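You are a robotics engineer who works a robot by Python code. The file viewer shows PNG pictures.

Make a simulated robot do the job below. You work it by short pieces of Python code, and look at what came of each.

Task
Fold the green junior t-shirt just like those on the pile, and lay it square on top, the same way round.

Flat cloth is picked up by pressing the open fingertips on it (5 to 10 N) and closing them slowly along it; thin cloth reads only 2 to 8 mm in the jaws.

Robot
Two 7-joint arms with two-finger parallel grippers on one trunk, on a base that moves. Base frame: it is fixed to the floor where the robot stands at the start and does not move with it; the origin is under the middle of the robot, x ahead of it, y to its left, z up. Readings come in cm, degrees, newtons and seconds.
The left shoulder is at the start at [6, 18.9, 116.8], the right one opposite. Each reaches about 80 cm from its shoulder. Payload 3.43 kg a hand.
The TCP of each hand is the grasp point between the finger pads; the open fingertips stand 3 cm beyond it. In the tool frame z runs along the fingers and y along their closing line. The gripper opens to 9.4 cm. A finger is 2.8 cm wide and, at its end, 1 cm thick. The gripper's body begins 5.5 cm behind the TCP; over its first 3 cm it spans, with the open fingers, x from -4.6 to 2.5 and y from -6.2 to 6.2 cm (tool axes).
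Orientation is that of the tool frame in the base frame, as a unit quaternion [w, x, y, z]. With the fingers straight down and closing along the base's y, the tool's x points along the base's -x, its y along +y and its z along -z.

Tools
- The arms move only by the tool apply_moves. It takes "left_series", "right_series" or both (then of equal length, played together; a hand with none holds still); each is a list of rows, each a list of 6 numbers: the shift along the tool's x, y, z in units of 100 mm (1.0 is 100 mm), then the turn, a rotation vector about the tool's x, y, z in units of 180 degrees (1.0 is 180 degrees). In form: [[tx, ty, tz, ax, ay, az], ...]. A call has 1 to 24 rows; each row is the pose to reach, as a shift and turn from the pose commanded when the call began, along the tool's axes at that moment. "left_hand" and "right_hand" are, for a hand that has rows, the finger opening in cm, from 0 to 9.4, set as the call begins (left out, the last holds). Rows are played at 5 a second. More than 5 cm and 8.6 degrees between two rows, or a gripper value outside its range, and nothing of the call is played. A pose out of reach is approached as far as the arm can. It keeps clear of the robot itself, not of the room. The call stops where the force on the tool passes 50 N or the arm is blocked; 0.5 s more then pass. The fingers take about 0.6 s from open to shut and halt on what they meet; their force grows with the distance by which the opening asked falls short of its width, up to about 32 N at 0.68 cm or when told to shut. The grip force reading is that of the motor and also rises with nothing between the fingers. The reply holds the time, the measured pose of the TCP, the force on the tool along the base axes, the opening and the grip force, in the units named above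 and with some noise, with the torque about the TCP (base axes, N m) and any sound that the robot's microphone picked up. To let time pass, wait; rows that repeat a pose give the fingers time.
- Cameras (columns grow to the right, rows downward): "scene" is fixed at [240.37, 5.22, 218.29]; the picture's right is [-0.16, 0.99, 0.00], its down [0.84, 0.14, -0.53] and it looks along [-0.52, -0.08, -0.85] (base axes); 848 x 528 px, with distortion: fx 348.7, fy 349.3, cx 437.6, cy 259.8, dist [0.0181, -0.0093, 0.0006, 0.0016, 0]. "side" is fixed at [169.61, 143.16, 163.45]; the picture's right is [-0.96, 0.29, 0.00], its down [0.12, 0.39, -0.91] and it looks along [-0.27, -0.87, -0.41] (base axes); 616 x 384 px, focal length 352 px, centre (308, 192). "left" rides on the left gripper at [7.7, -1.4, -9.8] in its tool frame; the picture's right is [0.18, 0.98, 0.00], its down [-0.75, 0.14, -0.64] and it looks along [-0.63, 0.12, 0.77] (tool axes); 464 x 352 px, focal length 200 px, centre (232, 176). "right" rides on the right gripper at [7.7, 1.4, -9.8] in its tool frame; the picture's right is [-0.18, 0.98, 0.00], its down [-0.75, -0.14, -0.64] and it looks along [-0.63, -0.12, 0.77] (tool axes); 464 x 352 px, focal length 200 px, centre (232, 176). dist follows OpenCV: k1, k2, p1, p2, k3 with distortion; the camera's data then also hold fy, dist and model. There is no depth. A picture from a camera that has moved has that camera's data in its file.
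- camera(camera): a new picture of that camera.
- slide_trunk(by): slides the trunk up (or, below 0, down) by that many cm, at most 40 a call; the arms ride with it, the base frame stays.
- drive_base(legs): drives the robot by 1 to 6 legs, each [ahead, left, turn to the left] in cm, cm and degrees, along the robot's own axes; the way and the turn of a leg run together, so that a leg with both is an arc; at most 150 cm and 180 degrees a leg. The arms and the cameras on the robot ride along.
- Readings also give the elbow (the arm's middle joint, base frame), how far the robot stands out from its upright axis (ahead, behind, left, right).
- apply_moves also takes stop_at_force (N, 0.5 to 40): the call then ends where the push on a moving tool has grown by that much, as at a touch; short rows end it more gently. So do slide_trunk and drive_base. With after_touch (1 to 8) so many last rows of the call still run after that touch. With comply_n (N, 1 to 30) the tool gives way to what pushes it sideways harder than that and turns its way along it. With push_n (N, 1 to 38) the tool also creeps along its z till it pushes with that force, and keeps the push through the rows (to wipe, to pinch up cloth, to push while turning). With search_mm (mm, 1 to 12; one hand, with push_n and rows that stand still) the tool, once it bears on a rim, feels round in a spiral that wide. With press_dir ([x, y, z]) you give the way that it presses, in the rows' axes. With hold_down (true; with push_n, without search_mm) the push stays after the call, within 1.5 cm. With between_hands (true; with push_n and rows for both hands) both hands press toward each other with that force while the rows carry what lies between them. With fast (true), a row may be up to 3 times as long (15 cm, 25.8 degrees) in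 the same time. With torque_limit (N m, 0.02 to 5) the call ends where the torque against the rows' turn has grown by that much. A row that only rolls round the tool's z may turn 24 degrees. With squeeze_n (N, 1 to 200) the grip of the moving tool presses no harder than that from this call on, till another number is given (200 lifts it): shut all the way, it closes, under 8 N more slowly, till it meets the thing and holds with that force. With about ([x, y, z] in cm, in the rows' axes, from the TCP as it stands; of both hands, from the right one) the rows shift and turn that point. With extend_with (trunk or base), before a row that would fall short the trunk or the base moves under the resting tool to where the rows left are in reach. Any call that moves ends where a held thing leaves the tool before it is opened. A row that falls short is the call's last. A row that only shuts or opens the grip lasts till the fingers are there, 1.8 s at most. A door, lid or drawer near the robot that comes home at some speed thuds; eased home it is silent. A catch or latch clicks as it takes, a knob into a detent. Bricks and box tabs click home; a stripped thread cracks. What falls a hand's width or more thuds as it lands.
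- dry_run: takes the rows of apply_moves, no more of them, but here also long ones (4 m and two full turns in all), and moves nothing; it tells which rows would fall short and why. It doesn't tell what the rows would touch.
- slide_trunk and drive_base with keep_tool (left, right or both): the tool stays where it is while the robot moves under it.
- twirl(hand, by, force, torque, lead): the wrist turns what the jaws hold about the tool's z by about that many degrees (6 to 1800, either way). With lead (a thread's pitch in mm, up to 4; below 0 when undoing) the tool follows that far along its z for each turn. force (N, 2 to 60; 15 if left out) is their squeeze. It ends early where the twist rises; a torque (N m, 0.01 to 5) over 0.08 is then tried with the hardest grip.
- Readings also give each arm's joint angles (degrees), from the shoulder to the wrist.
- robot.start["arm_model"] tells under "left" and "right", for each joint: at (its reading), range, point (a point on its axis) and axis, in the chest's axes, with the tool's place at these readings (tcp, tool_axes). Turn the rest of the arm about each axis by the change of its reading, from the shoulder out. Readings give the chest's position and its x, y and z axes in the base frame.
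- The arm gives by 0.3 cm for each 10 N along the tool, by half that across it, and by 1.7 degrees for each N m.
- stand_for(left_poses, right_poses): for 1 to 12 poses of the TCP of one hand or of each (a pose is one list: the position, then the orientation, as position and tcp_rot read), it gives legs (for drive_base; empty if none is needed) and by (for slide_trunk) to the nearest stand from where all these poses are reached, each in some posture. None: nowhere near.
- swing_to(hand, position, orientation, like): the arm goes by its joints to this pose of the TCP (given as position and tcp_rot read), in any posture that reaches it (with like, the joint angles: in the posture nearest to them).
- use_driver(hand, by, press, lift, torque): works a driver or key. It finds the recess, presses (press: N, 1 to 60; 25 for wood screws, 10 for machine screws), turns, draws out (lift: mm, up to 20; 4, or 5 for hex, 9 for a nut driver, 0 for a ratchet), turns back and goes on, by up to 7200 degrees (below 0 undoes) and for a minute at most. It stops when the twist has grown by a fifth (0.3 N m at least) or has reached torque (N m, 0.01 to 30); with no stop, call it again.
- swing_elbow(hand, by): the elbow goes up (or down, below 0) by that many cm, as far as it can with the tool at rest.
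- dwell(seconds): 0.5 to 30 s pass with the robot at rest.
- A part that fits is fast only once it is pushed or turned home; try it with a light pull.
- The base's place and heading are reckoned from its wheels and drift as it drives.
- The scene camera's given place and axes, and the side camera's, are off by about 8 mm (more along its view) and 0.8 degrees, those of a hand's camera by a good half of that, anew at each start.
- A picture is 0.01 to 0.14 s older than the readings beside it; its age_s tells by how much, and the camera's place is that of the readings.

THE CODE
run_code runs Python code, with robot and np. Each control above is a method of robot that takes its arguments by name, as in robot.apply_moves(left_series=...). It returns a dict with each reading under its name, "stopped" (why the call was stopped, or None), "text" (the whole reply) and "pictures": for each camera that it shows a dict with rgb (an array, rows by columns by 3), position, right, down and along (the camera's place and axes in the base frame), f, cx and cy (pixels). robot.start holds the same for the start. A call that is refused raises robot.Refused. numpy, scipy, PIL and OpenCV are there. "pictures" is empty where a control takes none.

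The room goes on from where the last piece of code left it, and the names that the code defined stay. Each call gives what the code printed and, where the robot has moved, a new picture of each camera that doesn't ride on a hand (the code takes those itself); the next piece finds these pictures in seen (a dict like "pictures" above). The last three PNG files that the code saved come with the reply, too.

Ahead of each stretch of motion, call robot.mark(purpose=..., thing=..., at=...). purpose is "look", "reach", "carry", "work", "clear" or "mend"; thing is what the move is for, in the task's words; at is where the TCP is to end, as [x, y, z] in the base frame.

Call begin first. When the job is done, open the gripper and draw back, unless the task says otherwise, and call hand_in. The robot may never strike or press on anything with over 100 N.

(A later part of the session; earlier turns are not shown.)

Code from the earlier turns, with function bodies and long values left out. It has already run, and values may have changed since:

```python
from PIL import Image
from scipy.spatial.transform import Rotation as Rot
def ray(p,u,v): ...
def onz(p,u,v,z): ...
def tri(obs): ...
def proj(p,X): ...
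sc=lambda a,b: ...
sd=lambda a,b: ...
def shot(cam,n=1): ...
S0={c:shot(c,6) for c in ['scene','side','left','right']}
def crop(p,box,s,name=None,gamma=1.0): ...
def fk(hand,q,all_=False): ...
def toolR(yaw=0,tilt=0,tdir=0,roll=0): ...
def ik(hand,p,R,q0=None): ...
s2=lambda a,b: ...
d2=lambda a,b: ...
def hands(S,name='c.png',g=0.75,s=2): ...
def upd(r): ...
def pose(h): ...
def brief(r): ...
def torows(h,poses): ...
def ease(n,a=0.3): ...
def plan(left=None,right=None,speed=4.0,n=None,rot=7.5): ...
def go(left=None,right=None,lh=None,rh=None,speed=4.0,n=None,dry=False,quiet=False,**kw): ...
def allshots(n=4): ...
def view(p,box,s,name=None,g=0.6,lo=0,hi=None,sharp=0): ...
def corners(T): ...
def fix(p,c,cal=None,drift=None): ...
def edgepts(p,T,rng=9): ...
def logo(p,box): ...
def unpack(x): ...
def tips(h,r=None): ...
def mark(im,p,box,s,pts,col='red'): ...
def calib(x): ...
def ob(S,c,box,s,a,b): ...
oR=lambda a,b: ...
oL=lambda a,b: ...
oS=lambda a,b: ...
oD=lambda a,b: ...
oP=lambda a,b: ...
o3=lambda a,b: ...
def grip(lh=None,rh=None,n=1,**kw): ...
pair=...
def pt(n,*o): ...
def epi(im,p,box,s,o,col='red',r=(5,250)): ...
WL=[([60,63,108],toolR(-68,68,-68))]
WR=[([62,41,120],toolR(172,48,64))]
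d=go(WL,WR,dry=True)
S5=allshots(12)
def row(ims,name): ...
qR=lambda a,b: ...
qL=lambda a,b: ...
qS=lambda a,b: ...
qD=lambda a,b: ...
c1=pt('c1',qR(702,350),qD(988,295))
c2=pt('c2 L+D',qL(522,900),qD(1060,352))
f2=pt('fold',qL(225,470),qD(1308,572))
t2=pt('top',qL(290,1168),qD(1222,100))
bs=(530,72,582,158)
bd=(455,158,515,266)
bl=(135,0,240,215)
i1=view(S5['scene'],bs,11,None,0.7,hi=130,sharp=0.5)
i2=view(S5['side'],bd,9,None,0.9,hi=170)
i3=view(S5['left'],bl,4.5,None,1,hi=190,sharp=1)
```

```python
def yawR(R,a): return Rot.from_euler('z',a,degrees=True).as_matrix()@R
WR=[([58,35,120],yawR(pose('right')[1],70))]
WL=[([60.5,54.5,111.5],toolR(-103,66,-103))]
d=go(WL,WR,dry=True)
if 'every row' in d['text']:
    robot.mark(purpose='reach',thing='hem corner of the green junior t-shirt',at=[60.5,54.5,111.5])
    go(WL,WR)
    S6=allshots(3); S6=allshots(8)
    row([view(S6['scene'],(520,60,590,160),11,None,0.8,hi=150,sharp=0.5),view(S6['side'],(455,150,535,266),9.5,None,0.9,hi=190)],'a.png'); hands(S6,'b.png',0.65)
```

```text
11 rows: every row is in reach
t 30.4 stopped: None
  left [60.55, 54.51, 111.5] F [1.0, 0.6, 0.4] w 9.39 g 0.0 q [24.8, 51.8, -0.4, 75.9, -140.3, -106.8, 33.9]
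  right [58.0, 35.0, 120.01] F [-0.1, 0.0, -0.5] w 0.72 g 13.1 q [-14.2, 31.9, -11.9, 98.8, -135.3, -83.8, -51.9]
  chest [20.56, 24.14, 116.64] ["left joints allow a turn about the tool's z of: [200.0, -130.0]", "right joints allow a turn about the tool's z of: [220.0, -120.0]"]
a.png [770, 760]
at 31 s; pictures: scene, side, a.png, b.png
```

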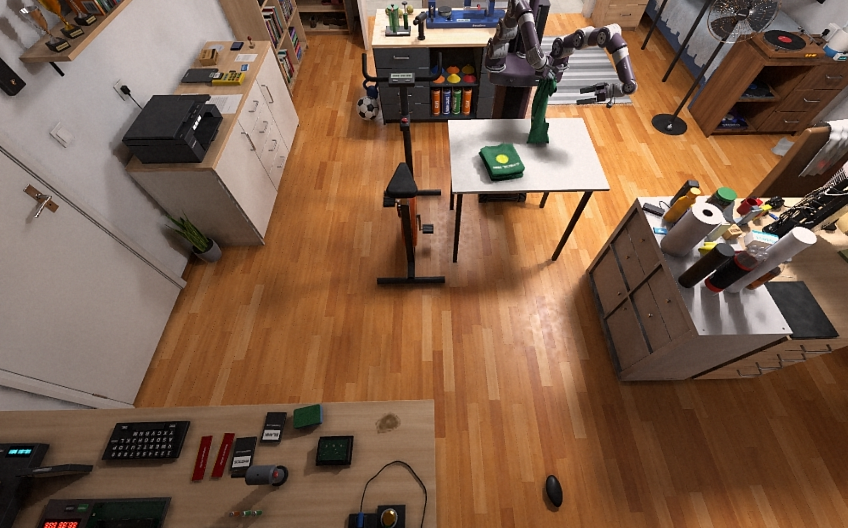

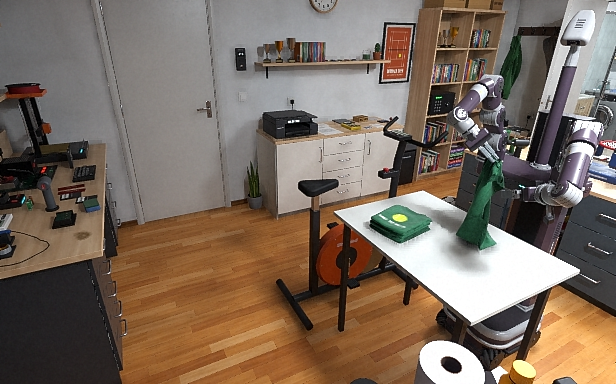

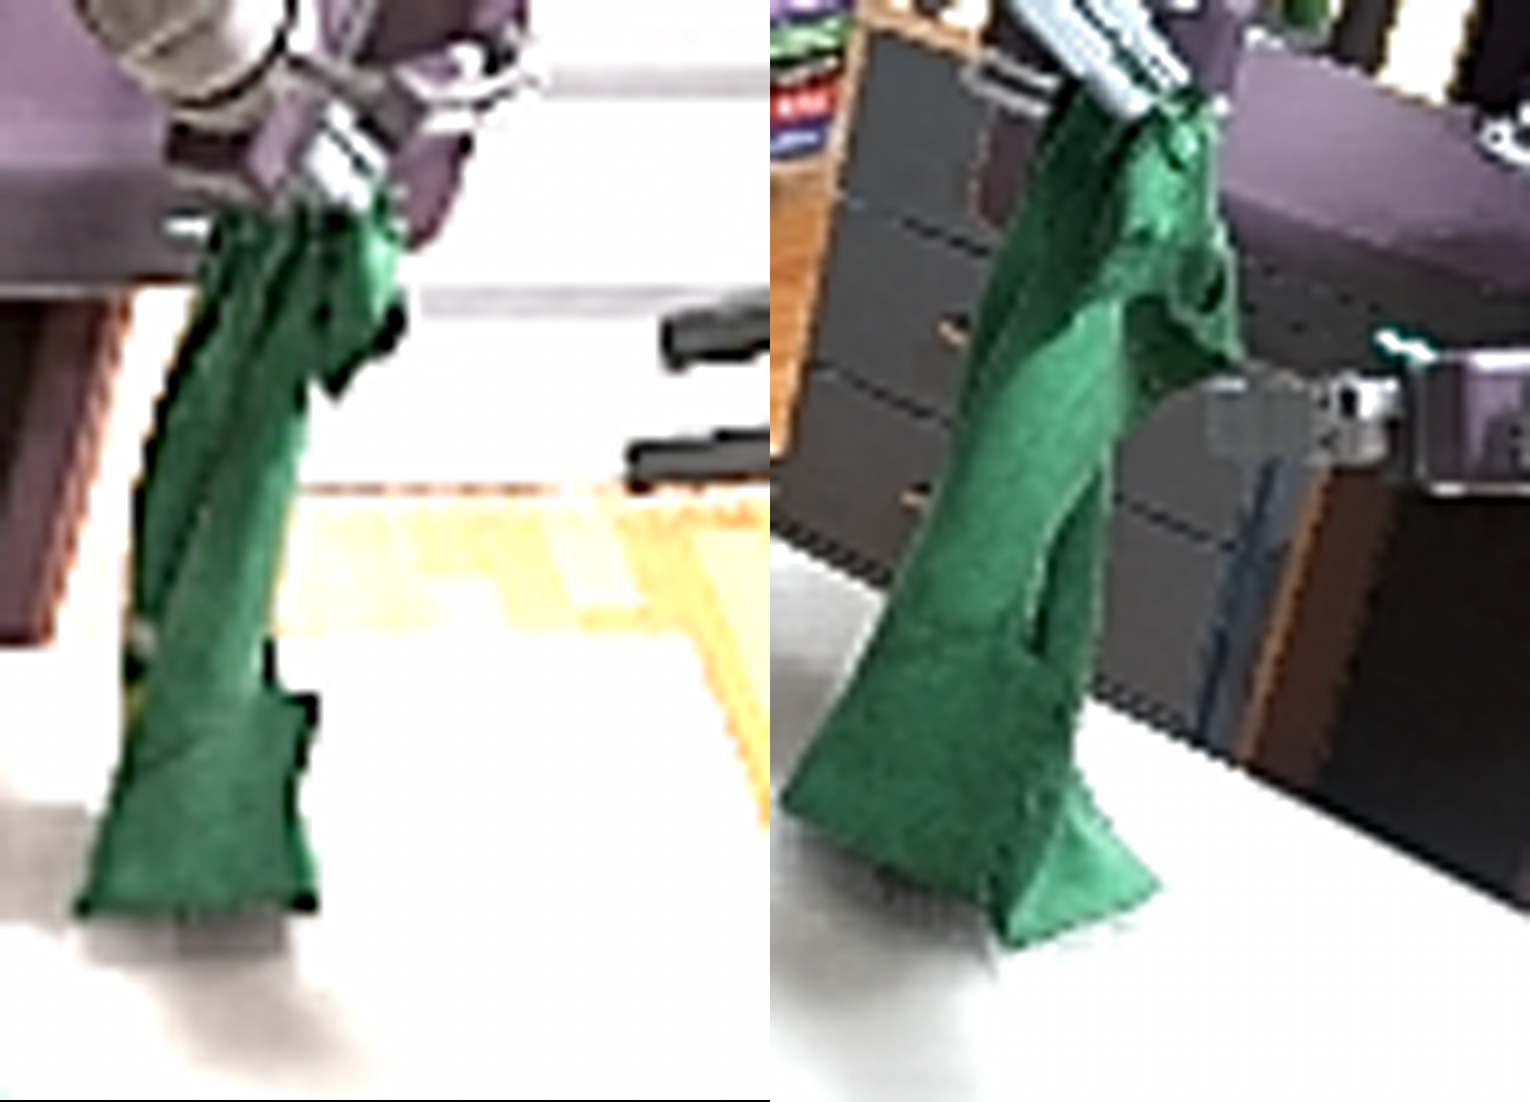

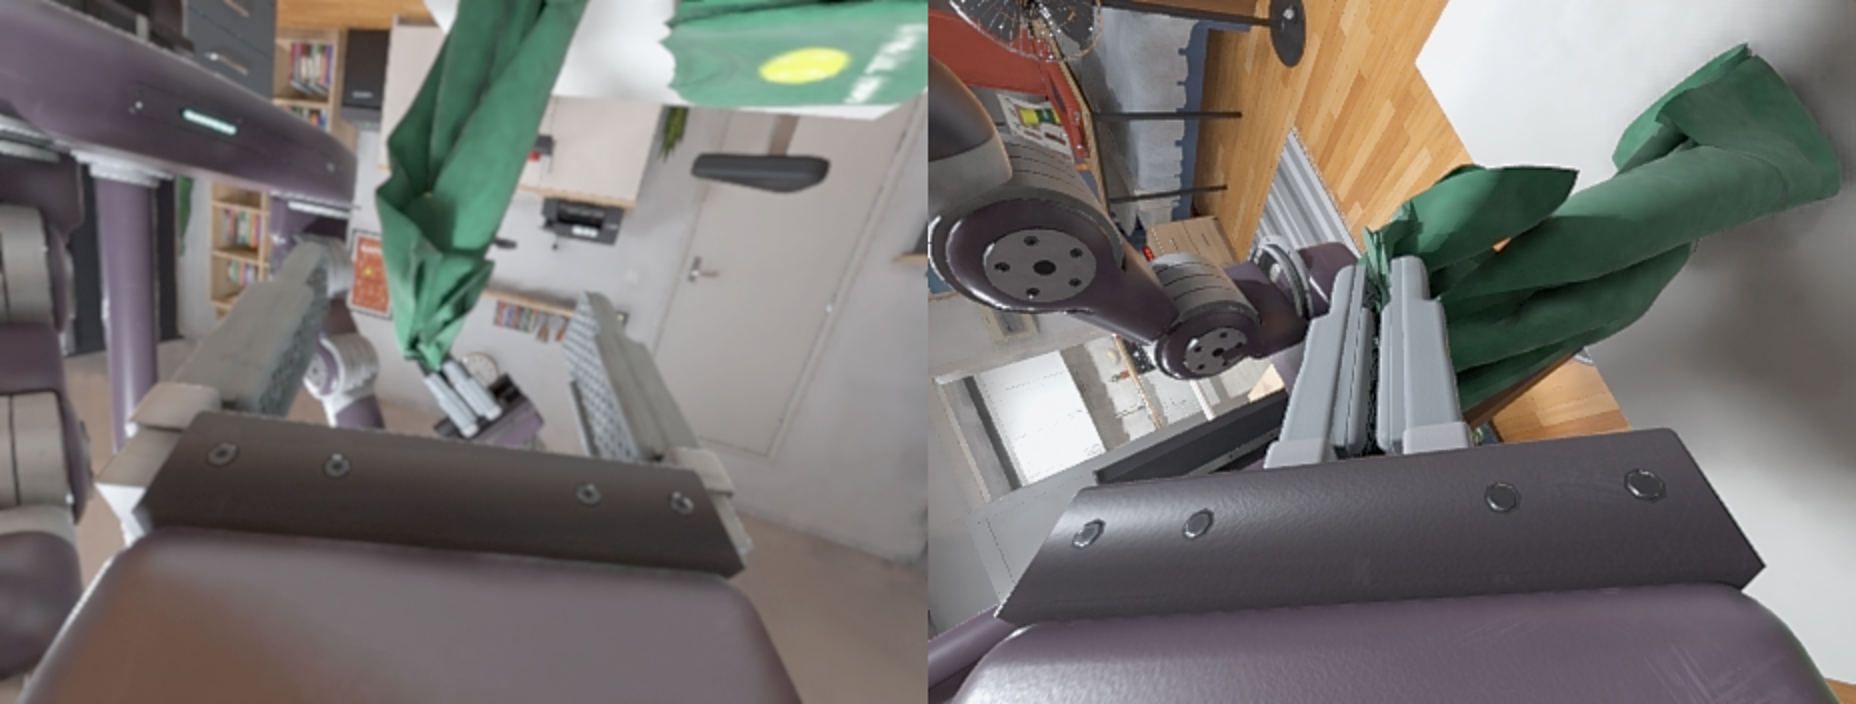

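```python
S6=allshots(10)
p_old=np.array([62.03,41.09,120.02]); Rz=Rot.from_euler('z',70,degrees=True).as_matrix()
pts=[pose('right')[0]+Rz@(X-p_old) for X in (c1,c2,f2,t2)]; print(np.round(pts,1))
bl=(175,45,265,200); bd=(478,152,515,202); 
i1=mark(view(S6['left'],bl,7,None,1,hi=150,sharp=1.5),fix(S6['left'],'left'),bl,7,pts)
i2=mark(view(S6['side'],bd,21,None,0.9,hi=150),fix(S6['side'],'side'),bd,21,pts)
row([i1,i2],'a.png')
```

```text
[[ 60.4  38.5 109.9]
 [ 56.4  42.  110. ]
 [ 49.6  34.6 101.8]
 [ 55.5  36.7 118.3]]
a.png [630, 777]
at 31 s; pictures: a.png
```

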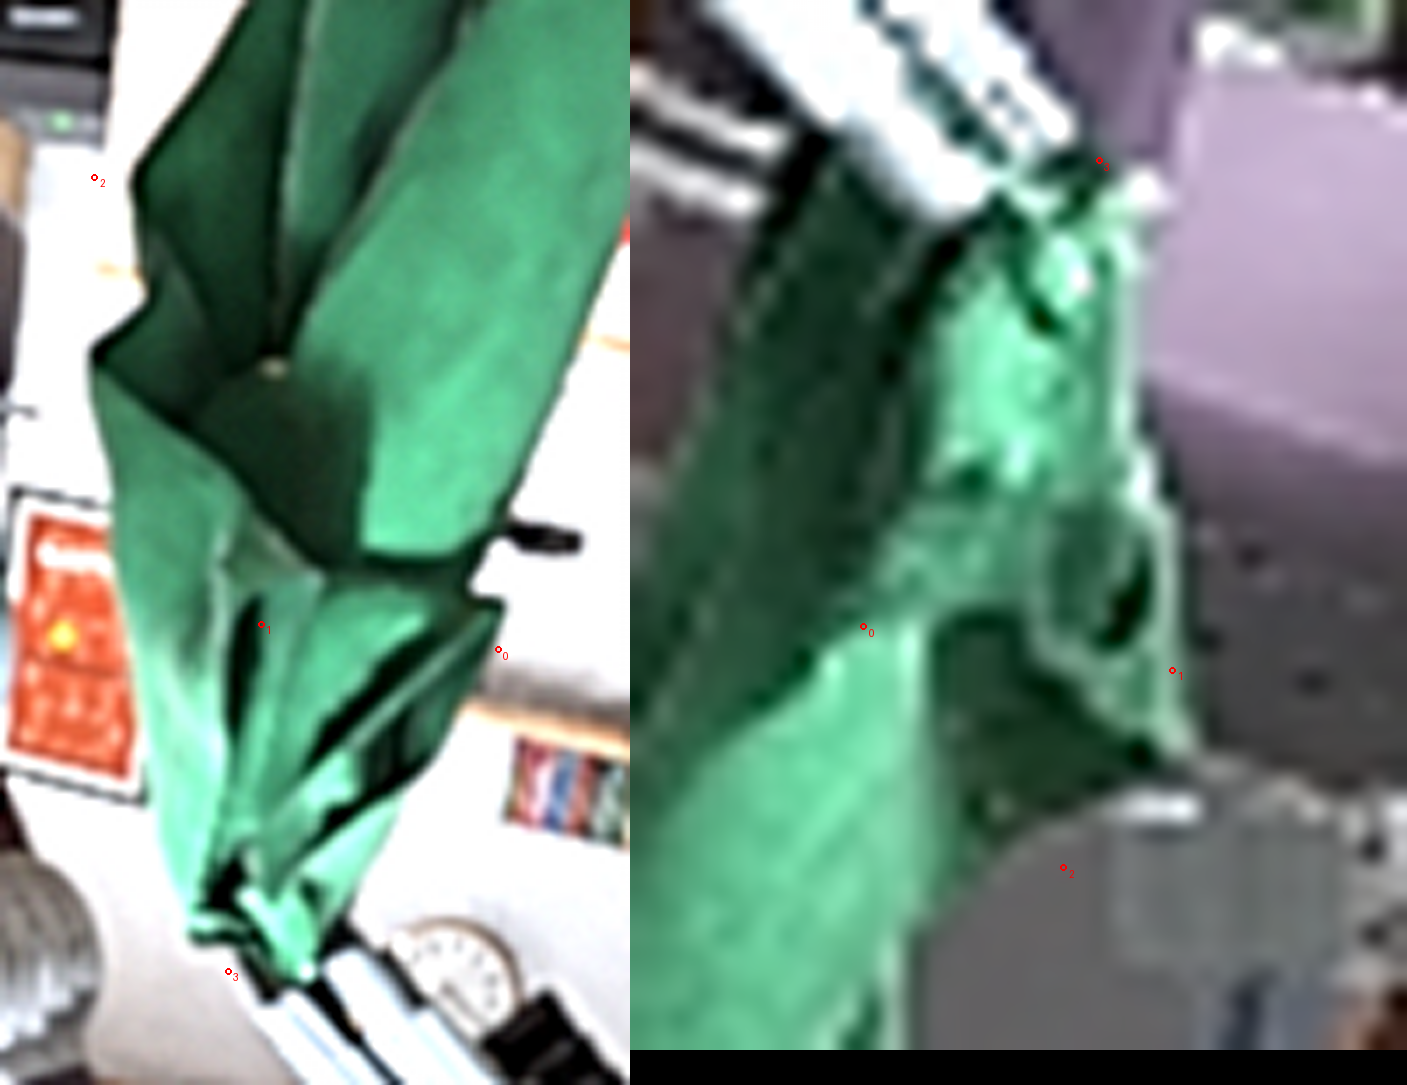

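```python
qL=lambda a,b:ob(S6,'left',bl,7,a,b); qD=lambda a,b:ob(S6,'side',bd,21,a-630,b)
pt('loop a',qL(320,575),qD(1040,620)); pt('loop b',qL(225,560),qD(1165,560)); pt('loop low',qL(240,510),qD(1100,700)); pt('seam',qL(95,355),qD(1190,755)); pt('c1',qL(502,600),qD(872,590))
Rg=toolR(-112,64,-112)
WL=[([57.9,46.2,112.1],Rg),([56.0,41.3,110.2],Rg)]
d=go(WL,dry=True)
if 'every row' in d['text']:
    robot.mark(purpose='reach',thing='hem corner of the green junior t-shirt',at=[56.0,41.3,110.2])
    go(WL,lh=5.0,speed=2.5)
    S7=allshots(4); hands(S7,'b.png',0.6)
    view(S7['left'],(110,20,340,240),5,'a.png',0.8,hi=170,sharp=1.2)
```

```text
loop a [ 56.5  38.6 109.4] [0.33, 0.33]
loop b [ 54.1  38.6 109.9] [0.92, 0.92]
loop low [ 55.1  39.4 108.1] [0.0, 0.0]
seam [ 51.3  38.2 105.9] [0.21, 0.21]
c1 [ 59.9  37.6 109.6] [0.73, 0.73]
5 rows: every row is in reach
t 32.8 stopped: None
  left [55.99, 41.17, 110.3] F [0.9, 0.6, 0.6] w 4.98 g 0.0 q [10.2, 36.2, 7.8, 98.1, -137.9, -91.6, 27.4]
  right [58.01, 34.94, 120.01] F [0.0, 0.1, -0.5] w 0.72 g 13.2 q [-14.2, 31.9, -11.9, 98.8, -135.3, -83.8, -51.9]
  chest [20.53, 24.07, 116.64] ["left joints allow a turn about the tool's z of: [200.0, -140.0]"]
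at 33 s; pictures: scene, side, b.png, a.png
```

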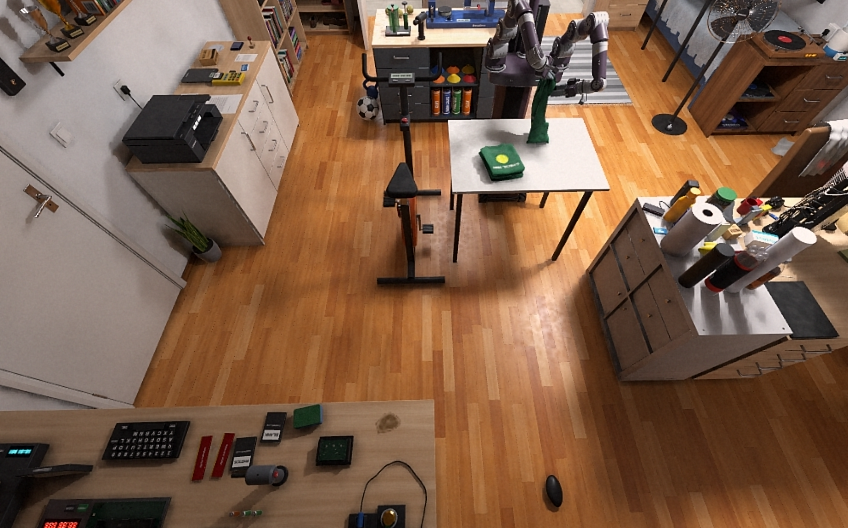

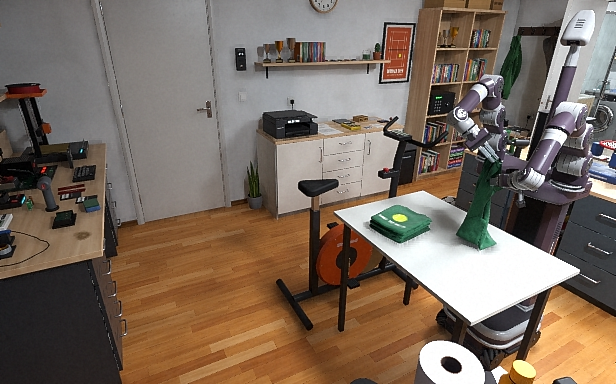

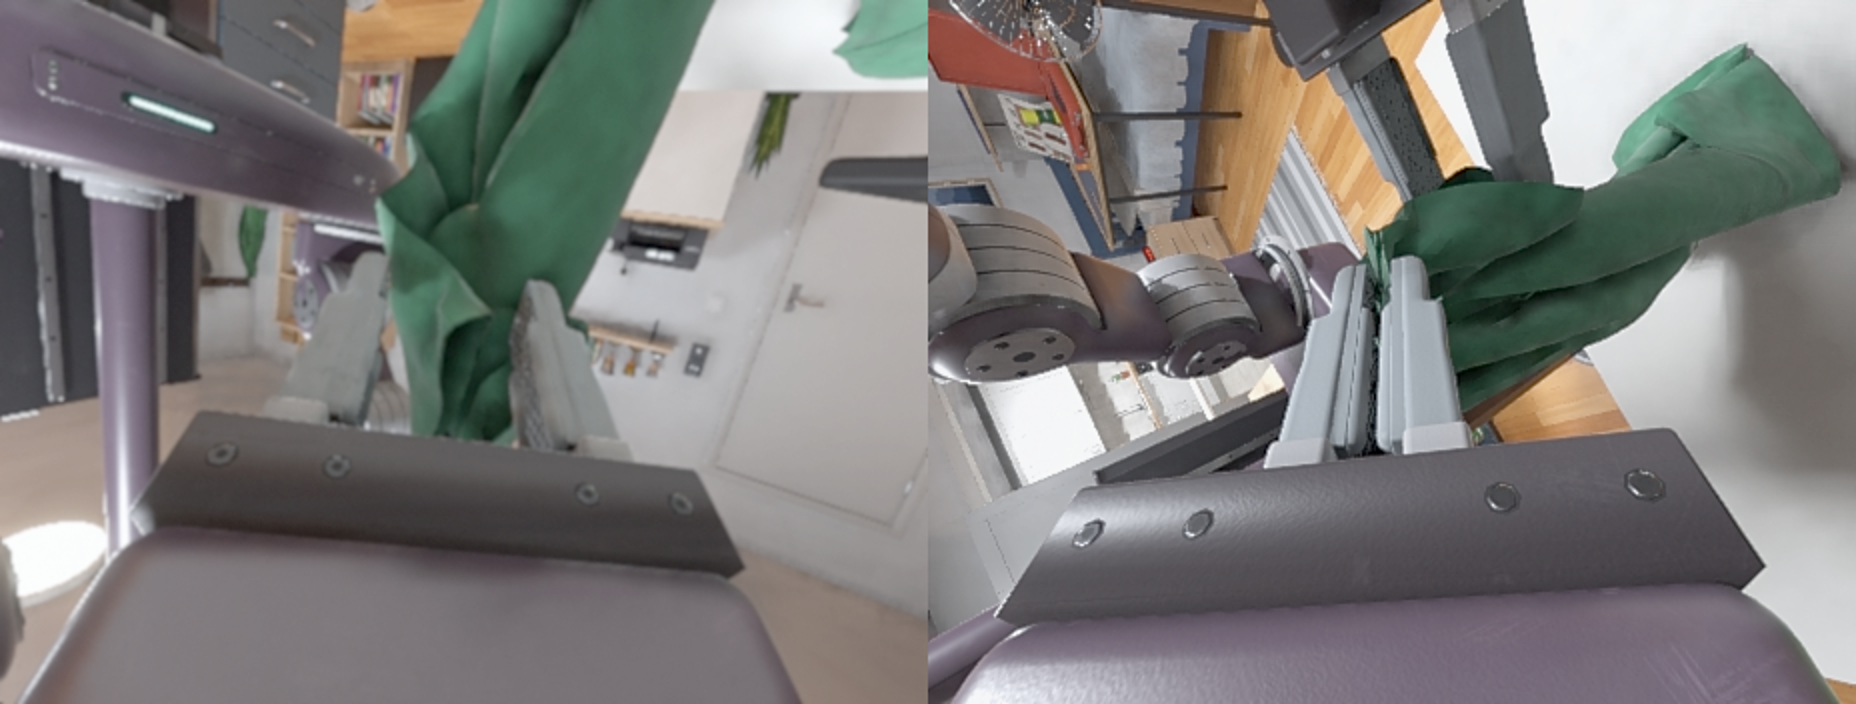

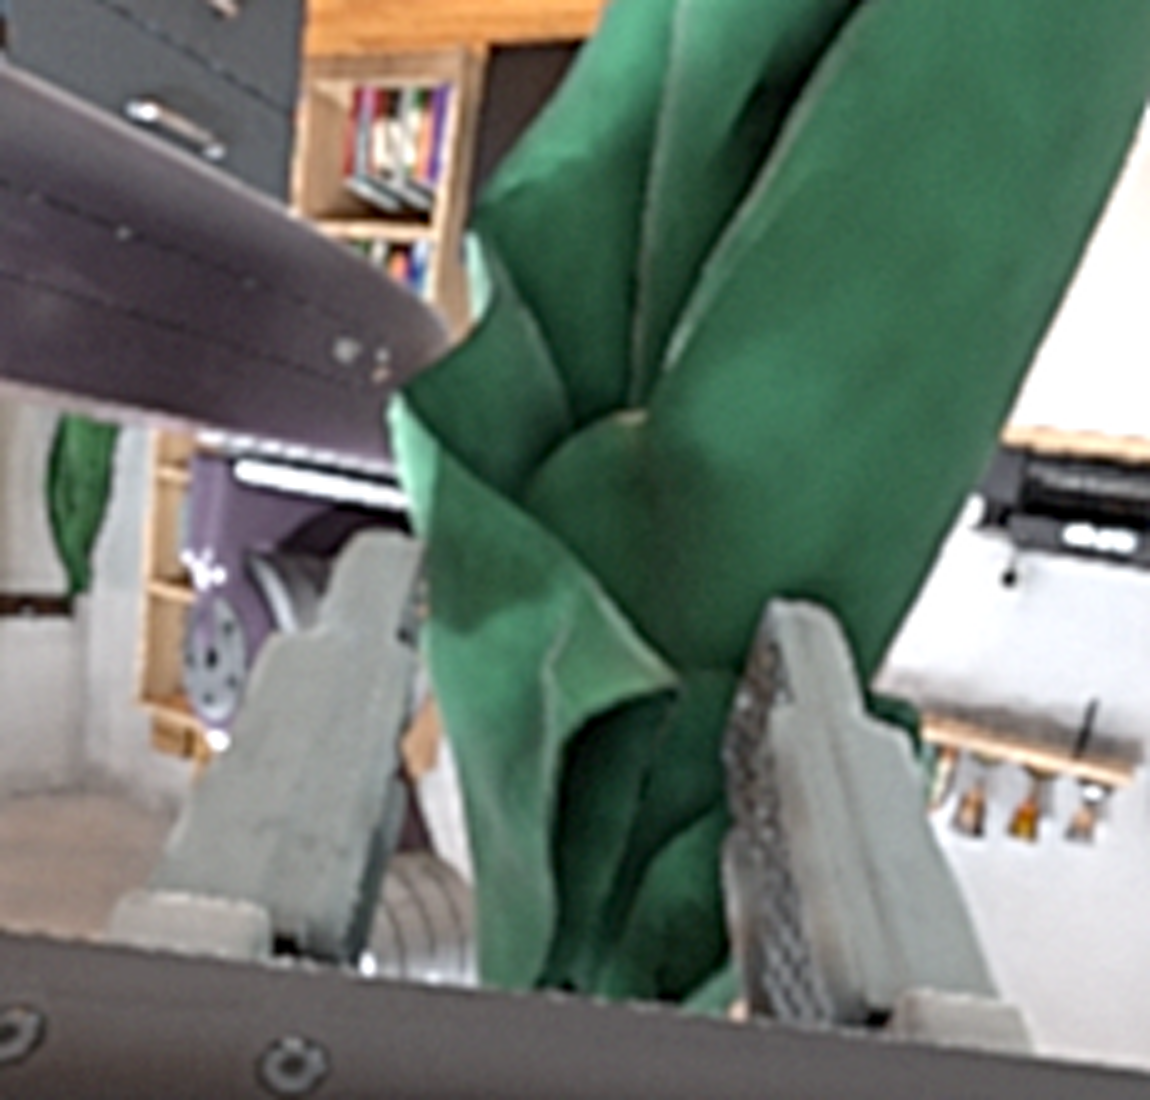

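```python
q7=lambda a,b:ob(S7,'left',(110,20),5,a,b)
p0,R0=pose('left')
for n,o in [('a',[q7(678,688),qL(320,575)]),('a+D',[q7(678,688),qL(320,575),qD(1040,620)]),('seam',[q7(392,400),qL(95,355),qD(1190,755)]),('b',[q7(555,690),qL(225,560)]),('b+R',[q7(560,735),ob(S7,'right',(0,0),2,1470-928,168)]),('low',[q7(580,575),qL(240,500),qD(1100,700)])]:
    X=pt(n,*o); print('   tool',(R0.T@(X-p0)).round(1))
print(R0.T@(np.array(tips('right')).mean(0)-p0))
view(S7['right'],(190,0,360,150),7,'a.png',0.7,hi=130)
```

```text
a [ 56.8  39.6 109.1] [0.01, 0.01]
   tool [0.6 1.4 1.6]
a+D [ 56.5  38.6 109.3] [0.16, 0.26, 0.41]
   tool [-0.1  1.4  2.4]
seam [ 51.2  38.1 105.8] [0.11, 0.21, 0.23]
   tool [ 2.1 -3.3  6.1]
b [ 55.6  41.6 109.1] [0.12, 0.12]
   tool [ 1.2 -0.5  0.3]
b+R [ 55.6  40.9 109.9] [0.08, 0.08]
   tool [ 0.2 -0.3  0.6]
low [ 54.9  39.2 107.9] [0.14, 0.03, 0.13]
   tool [ 1.2 -0.2  3.1]
[-8.72622889  2.13458459  0.36762631]
at 33 s; pictures: a.png
```

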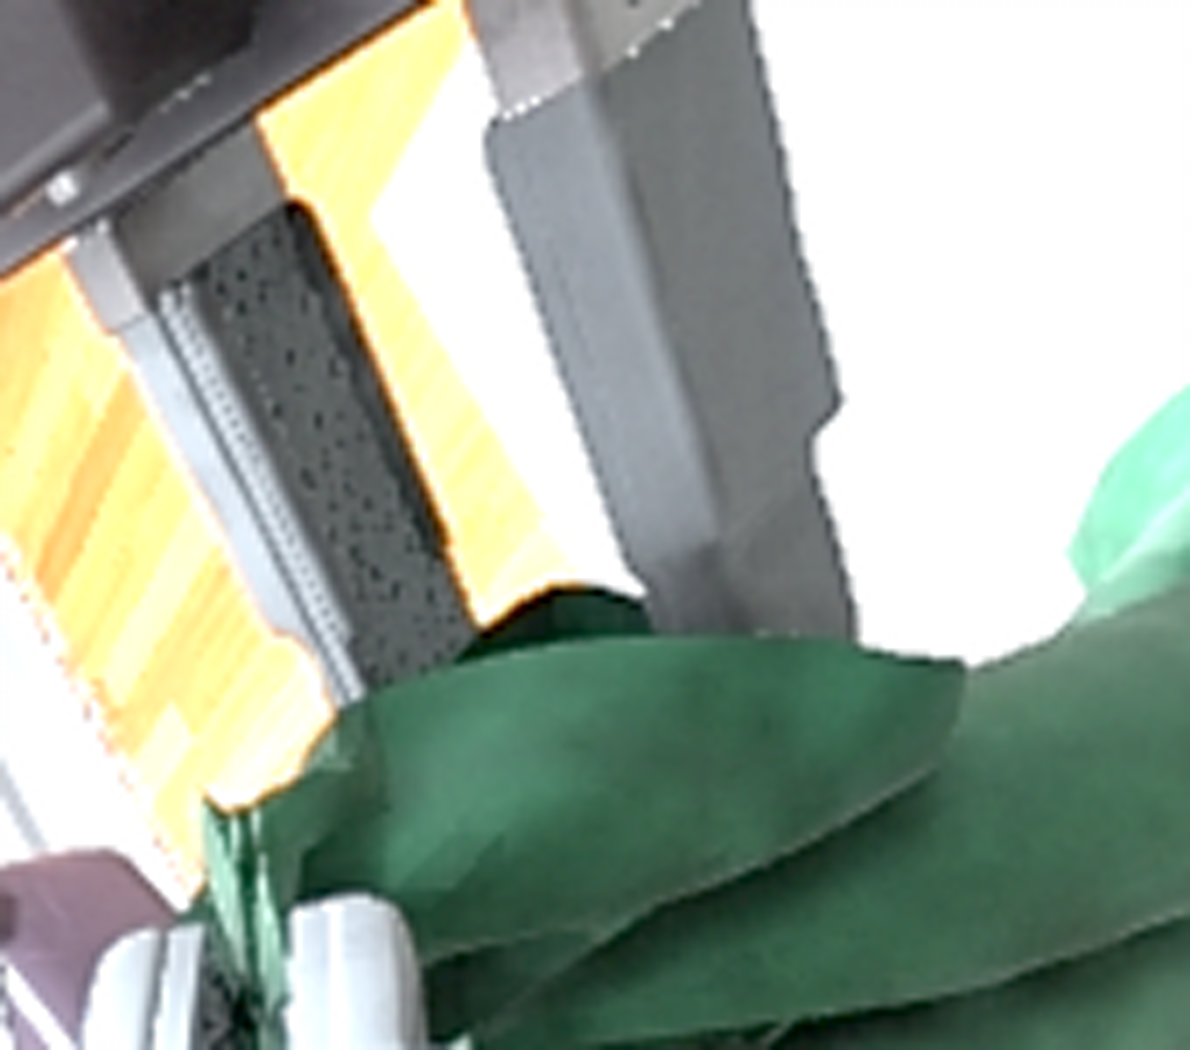

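```python
r=upd(robot.apply_moves(left_series=[[0.03,0,0.06,0,0,0]]*3,left_hand=0)); brief(r)
f=lambda c,a,b:(fix(S0[c],c),a,b)
pt('bar end',f('scene',440,53),f('side',440,142)); pt('bar bend',f('scene',438,77),f('side',427,147)); pt('seat',f('scene',402,180),f('side',318,186)); pt('console',f('scene',401,78),f('side',402,137))
S7b=allshots(2); hands(S7b,'b.png',0.6)
```

```text
t 33.6 stopped: None
  left [55.82, 40.8, 109.71] F [0.8, 0.6, 0.6] w 0.27 g 31.9 q [9.8, 36.3, 8.3, 98.6, -137.6, -90.6, 26.7]
  right [58.01, 34.93, 120.01] F [0.0, 0.2, -0.5] w 0.72 g 12.8 q [-14.2, 31.9, -11.9, 98.8, -135.3, -83.8, -51.9]
  chest [20.53, 24.06, 116.64] ["left joints allow a turn about the tool's z of: [200.0, -140.0]"]
bar end [ 34.6 -26.3 109.3] [3.23, 3.23]
bar bend [ 45.2 -25.2 104.7] [0.28, 0.28]
seat [108.2 -34.4  83.3] [0.25, 0.25]
console [ 49.7 -46.  105.1] [0.13, 0.13]
at 34 s; pictures: scene, side, b.png
```

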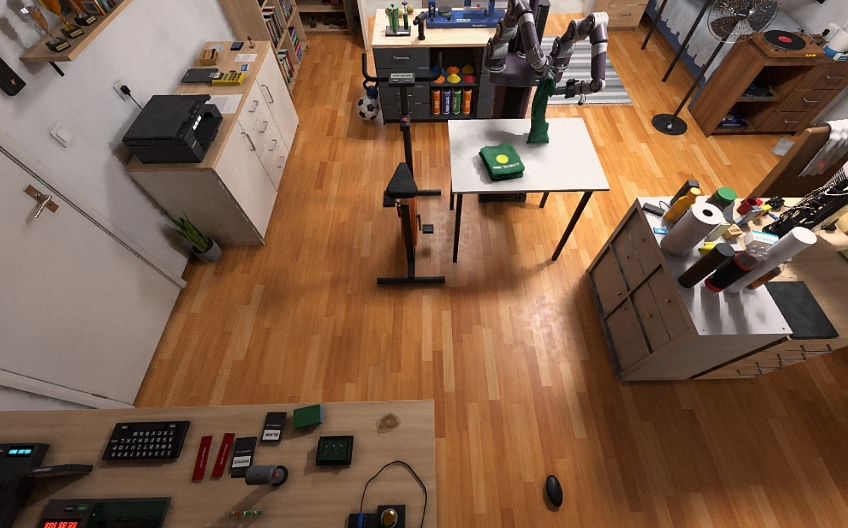

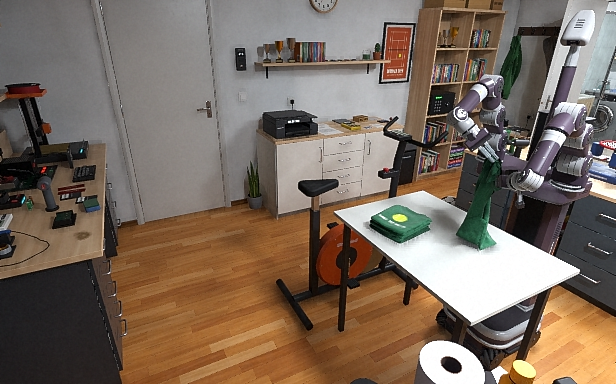

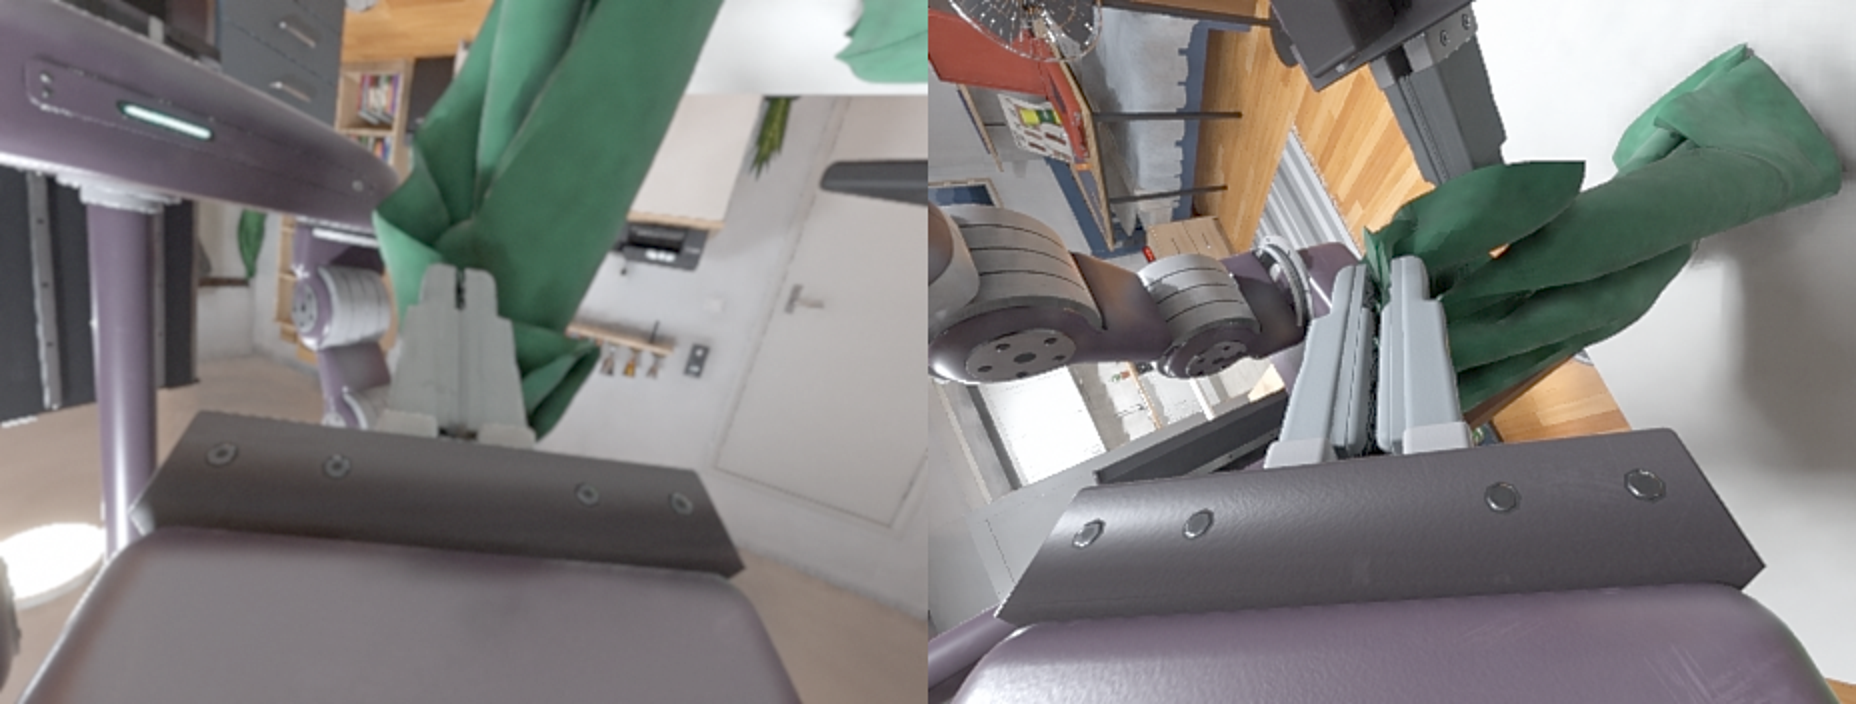

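```python
WL=[([56,43,111],toolR(-108,65,-108)),([57,48,120],toolR(-90,70,-90)),([58,48,133],toolR(-72,76,-72))]
WR=[([60,31,123],None),([60,23,117],toolR(170,56,112)),([57,20,108],toolR(92,68,92))]
d=go(WL,WR,dry=True)
if 'every row' in d['text']:
    robot.mark(purpose='reach',thing='other hem corner of the green junior t-shirt',at=[57,20,108])
    go(WL,WR,rh=6.0)
    S8=allshots(3); S8=allshots(6)
    pair(S8,'a.png',(490,30,620,175),(420,90,570,275),5.5); hands(S8,'b.png',0.65)
```

```text
23 rows: every row is in reach
t 39.8 stopped: None
  left [57.9, 47.97, 133.03] F [0.6, 0.6, -0.4] w 0.27 g 32.2 q [29.0, 14.6, -1.2, 102.3, -112.4, -102.2, 58.7]
  right [57.01, 20.08, 108.01] F [-0.1, 0.1, 0.8] w 6.0 g 0.0 q [20.8, 28.0, 7.6, 132.5, -107.1, -70.9, 11.9]
  chest [20.47, 24.02, 116.64] ["left joints allow a turn about the tool's z of: [230.0, -110.0]", "right joints allow a turn about the tool's z of: [160.0, -190.0]"]
at 43 s; pictures: scene, side, a.png, b.png
```

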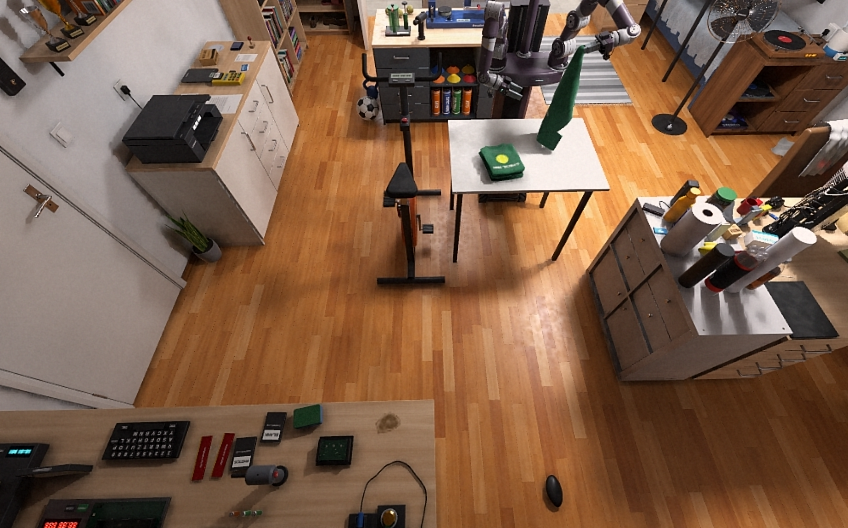

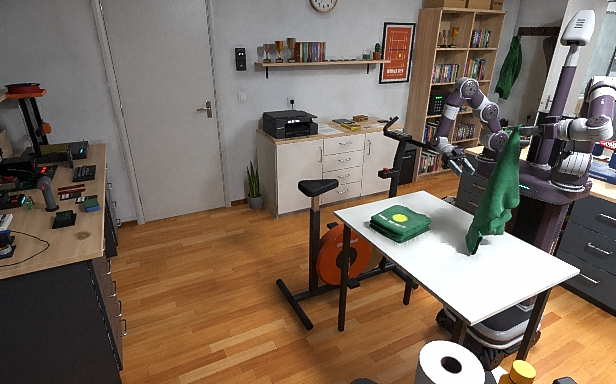

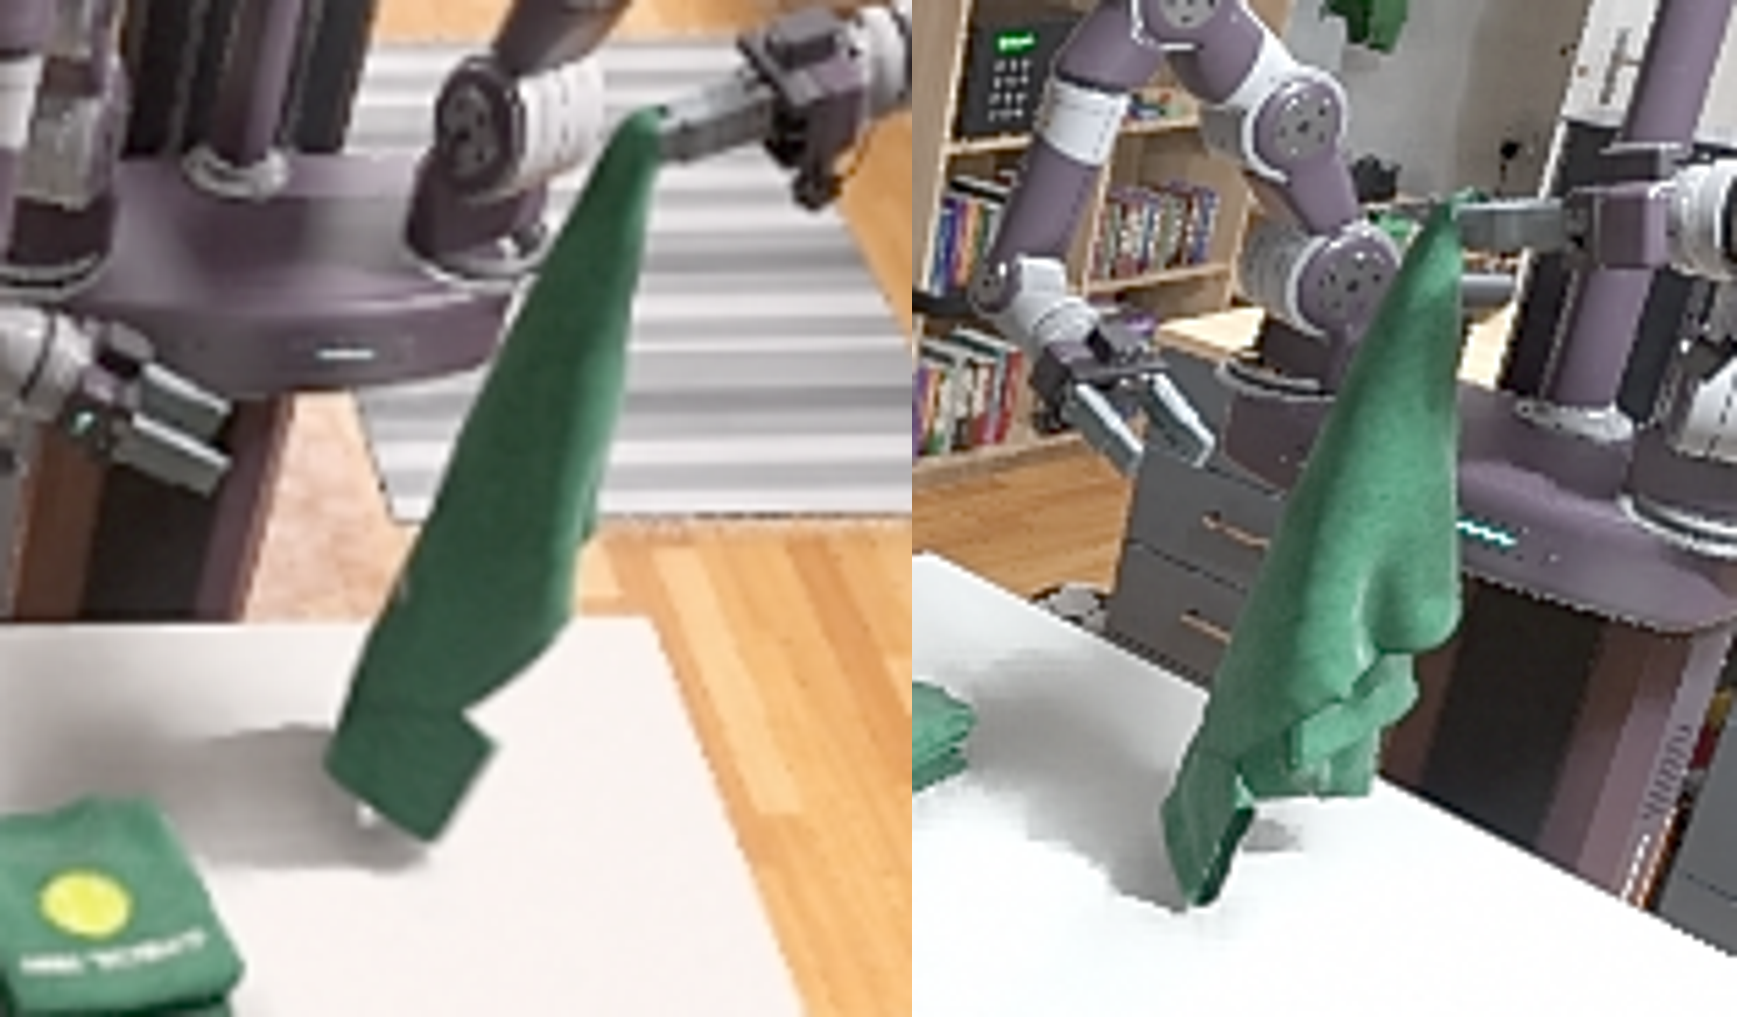

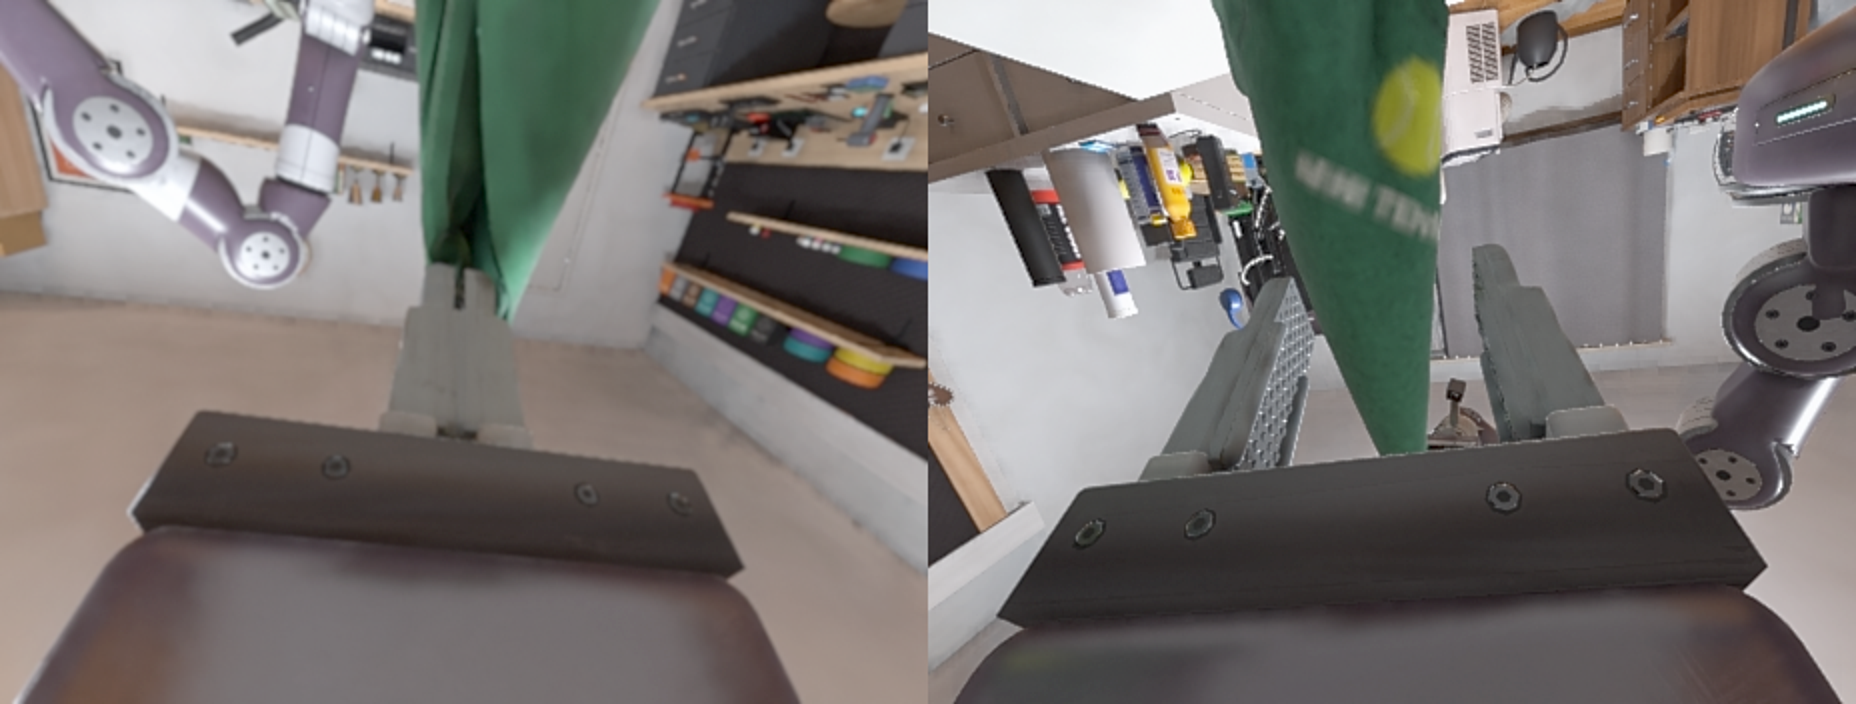

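```python
S8=allshots(16)
bs=(530,42,592,156); bd=(462,122,528,260)
row([view(S8['scene'],bs,11,None,0.9,hi=130,sharp=0.5),view(S8['side'],bd,9.1,None,0.9,hi=160)],'a.png')
view(S8['side'],(478,165,528,242),17,'b.png',0.9,hi=150)
view(S8['left'],(195,0,335,170),7,'c.png',0.8,hi=150,sharp=1.0)
```

```text
a.png [682, 601]
at 43 s; pictures: a.png, b.png, c.png
```

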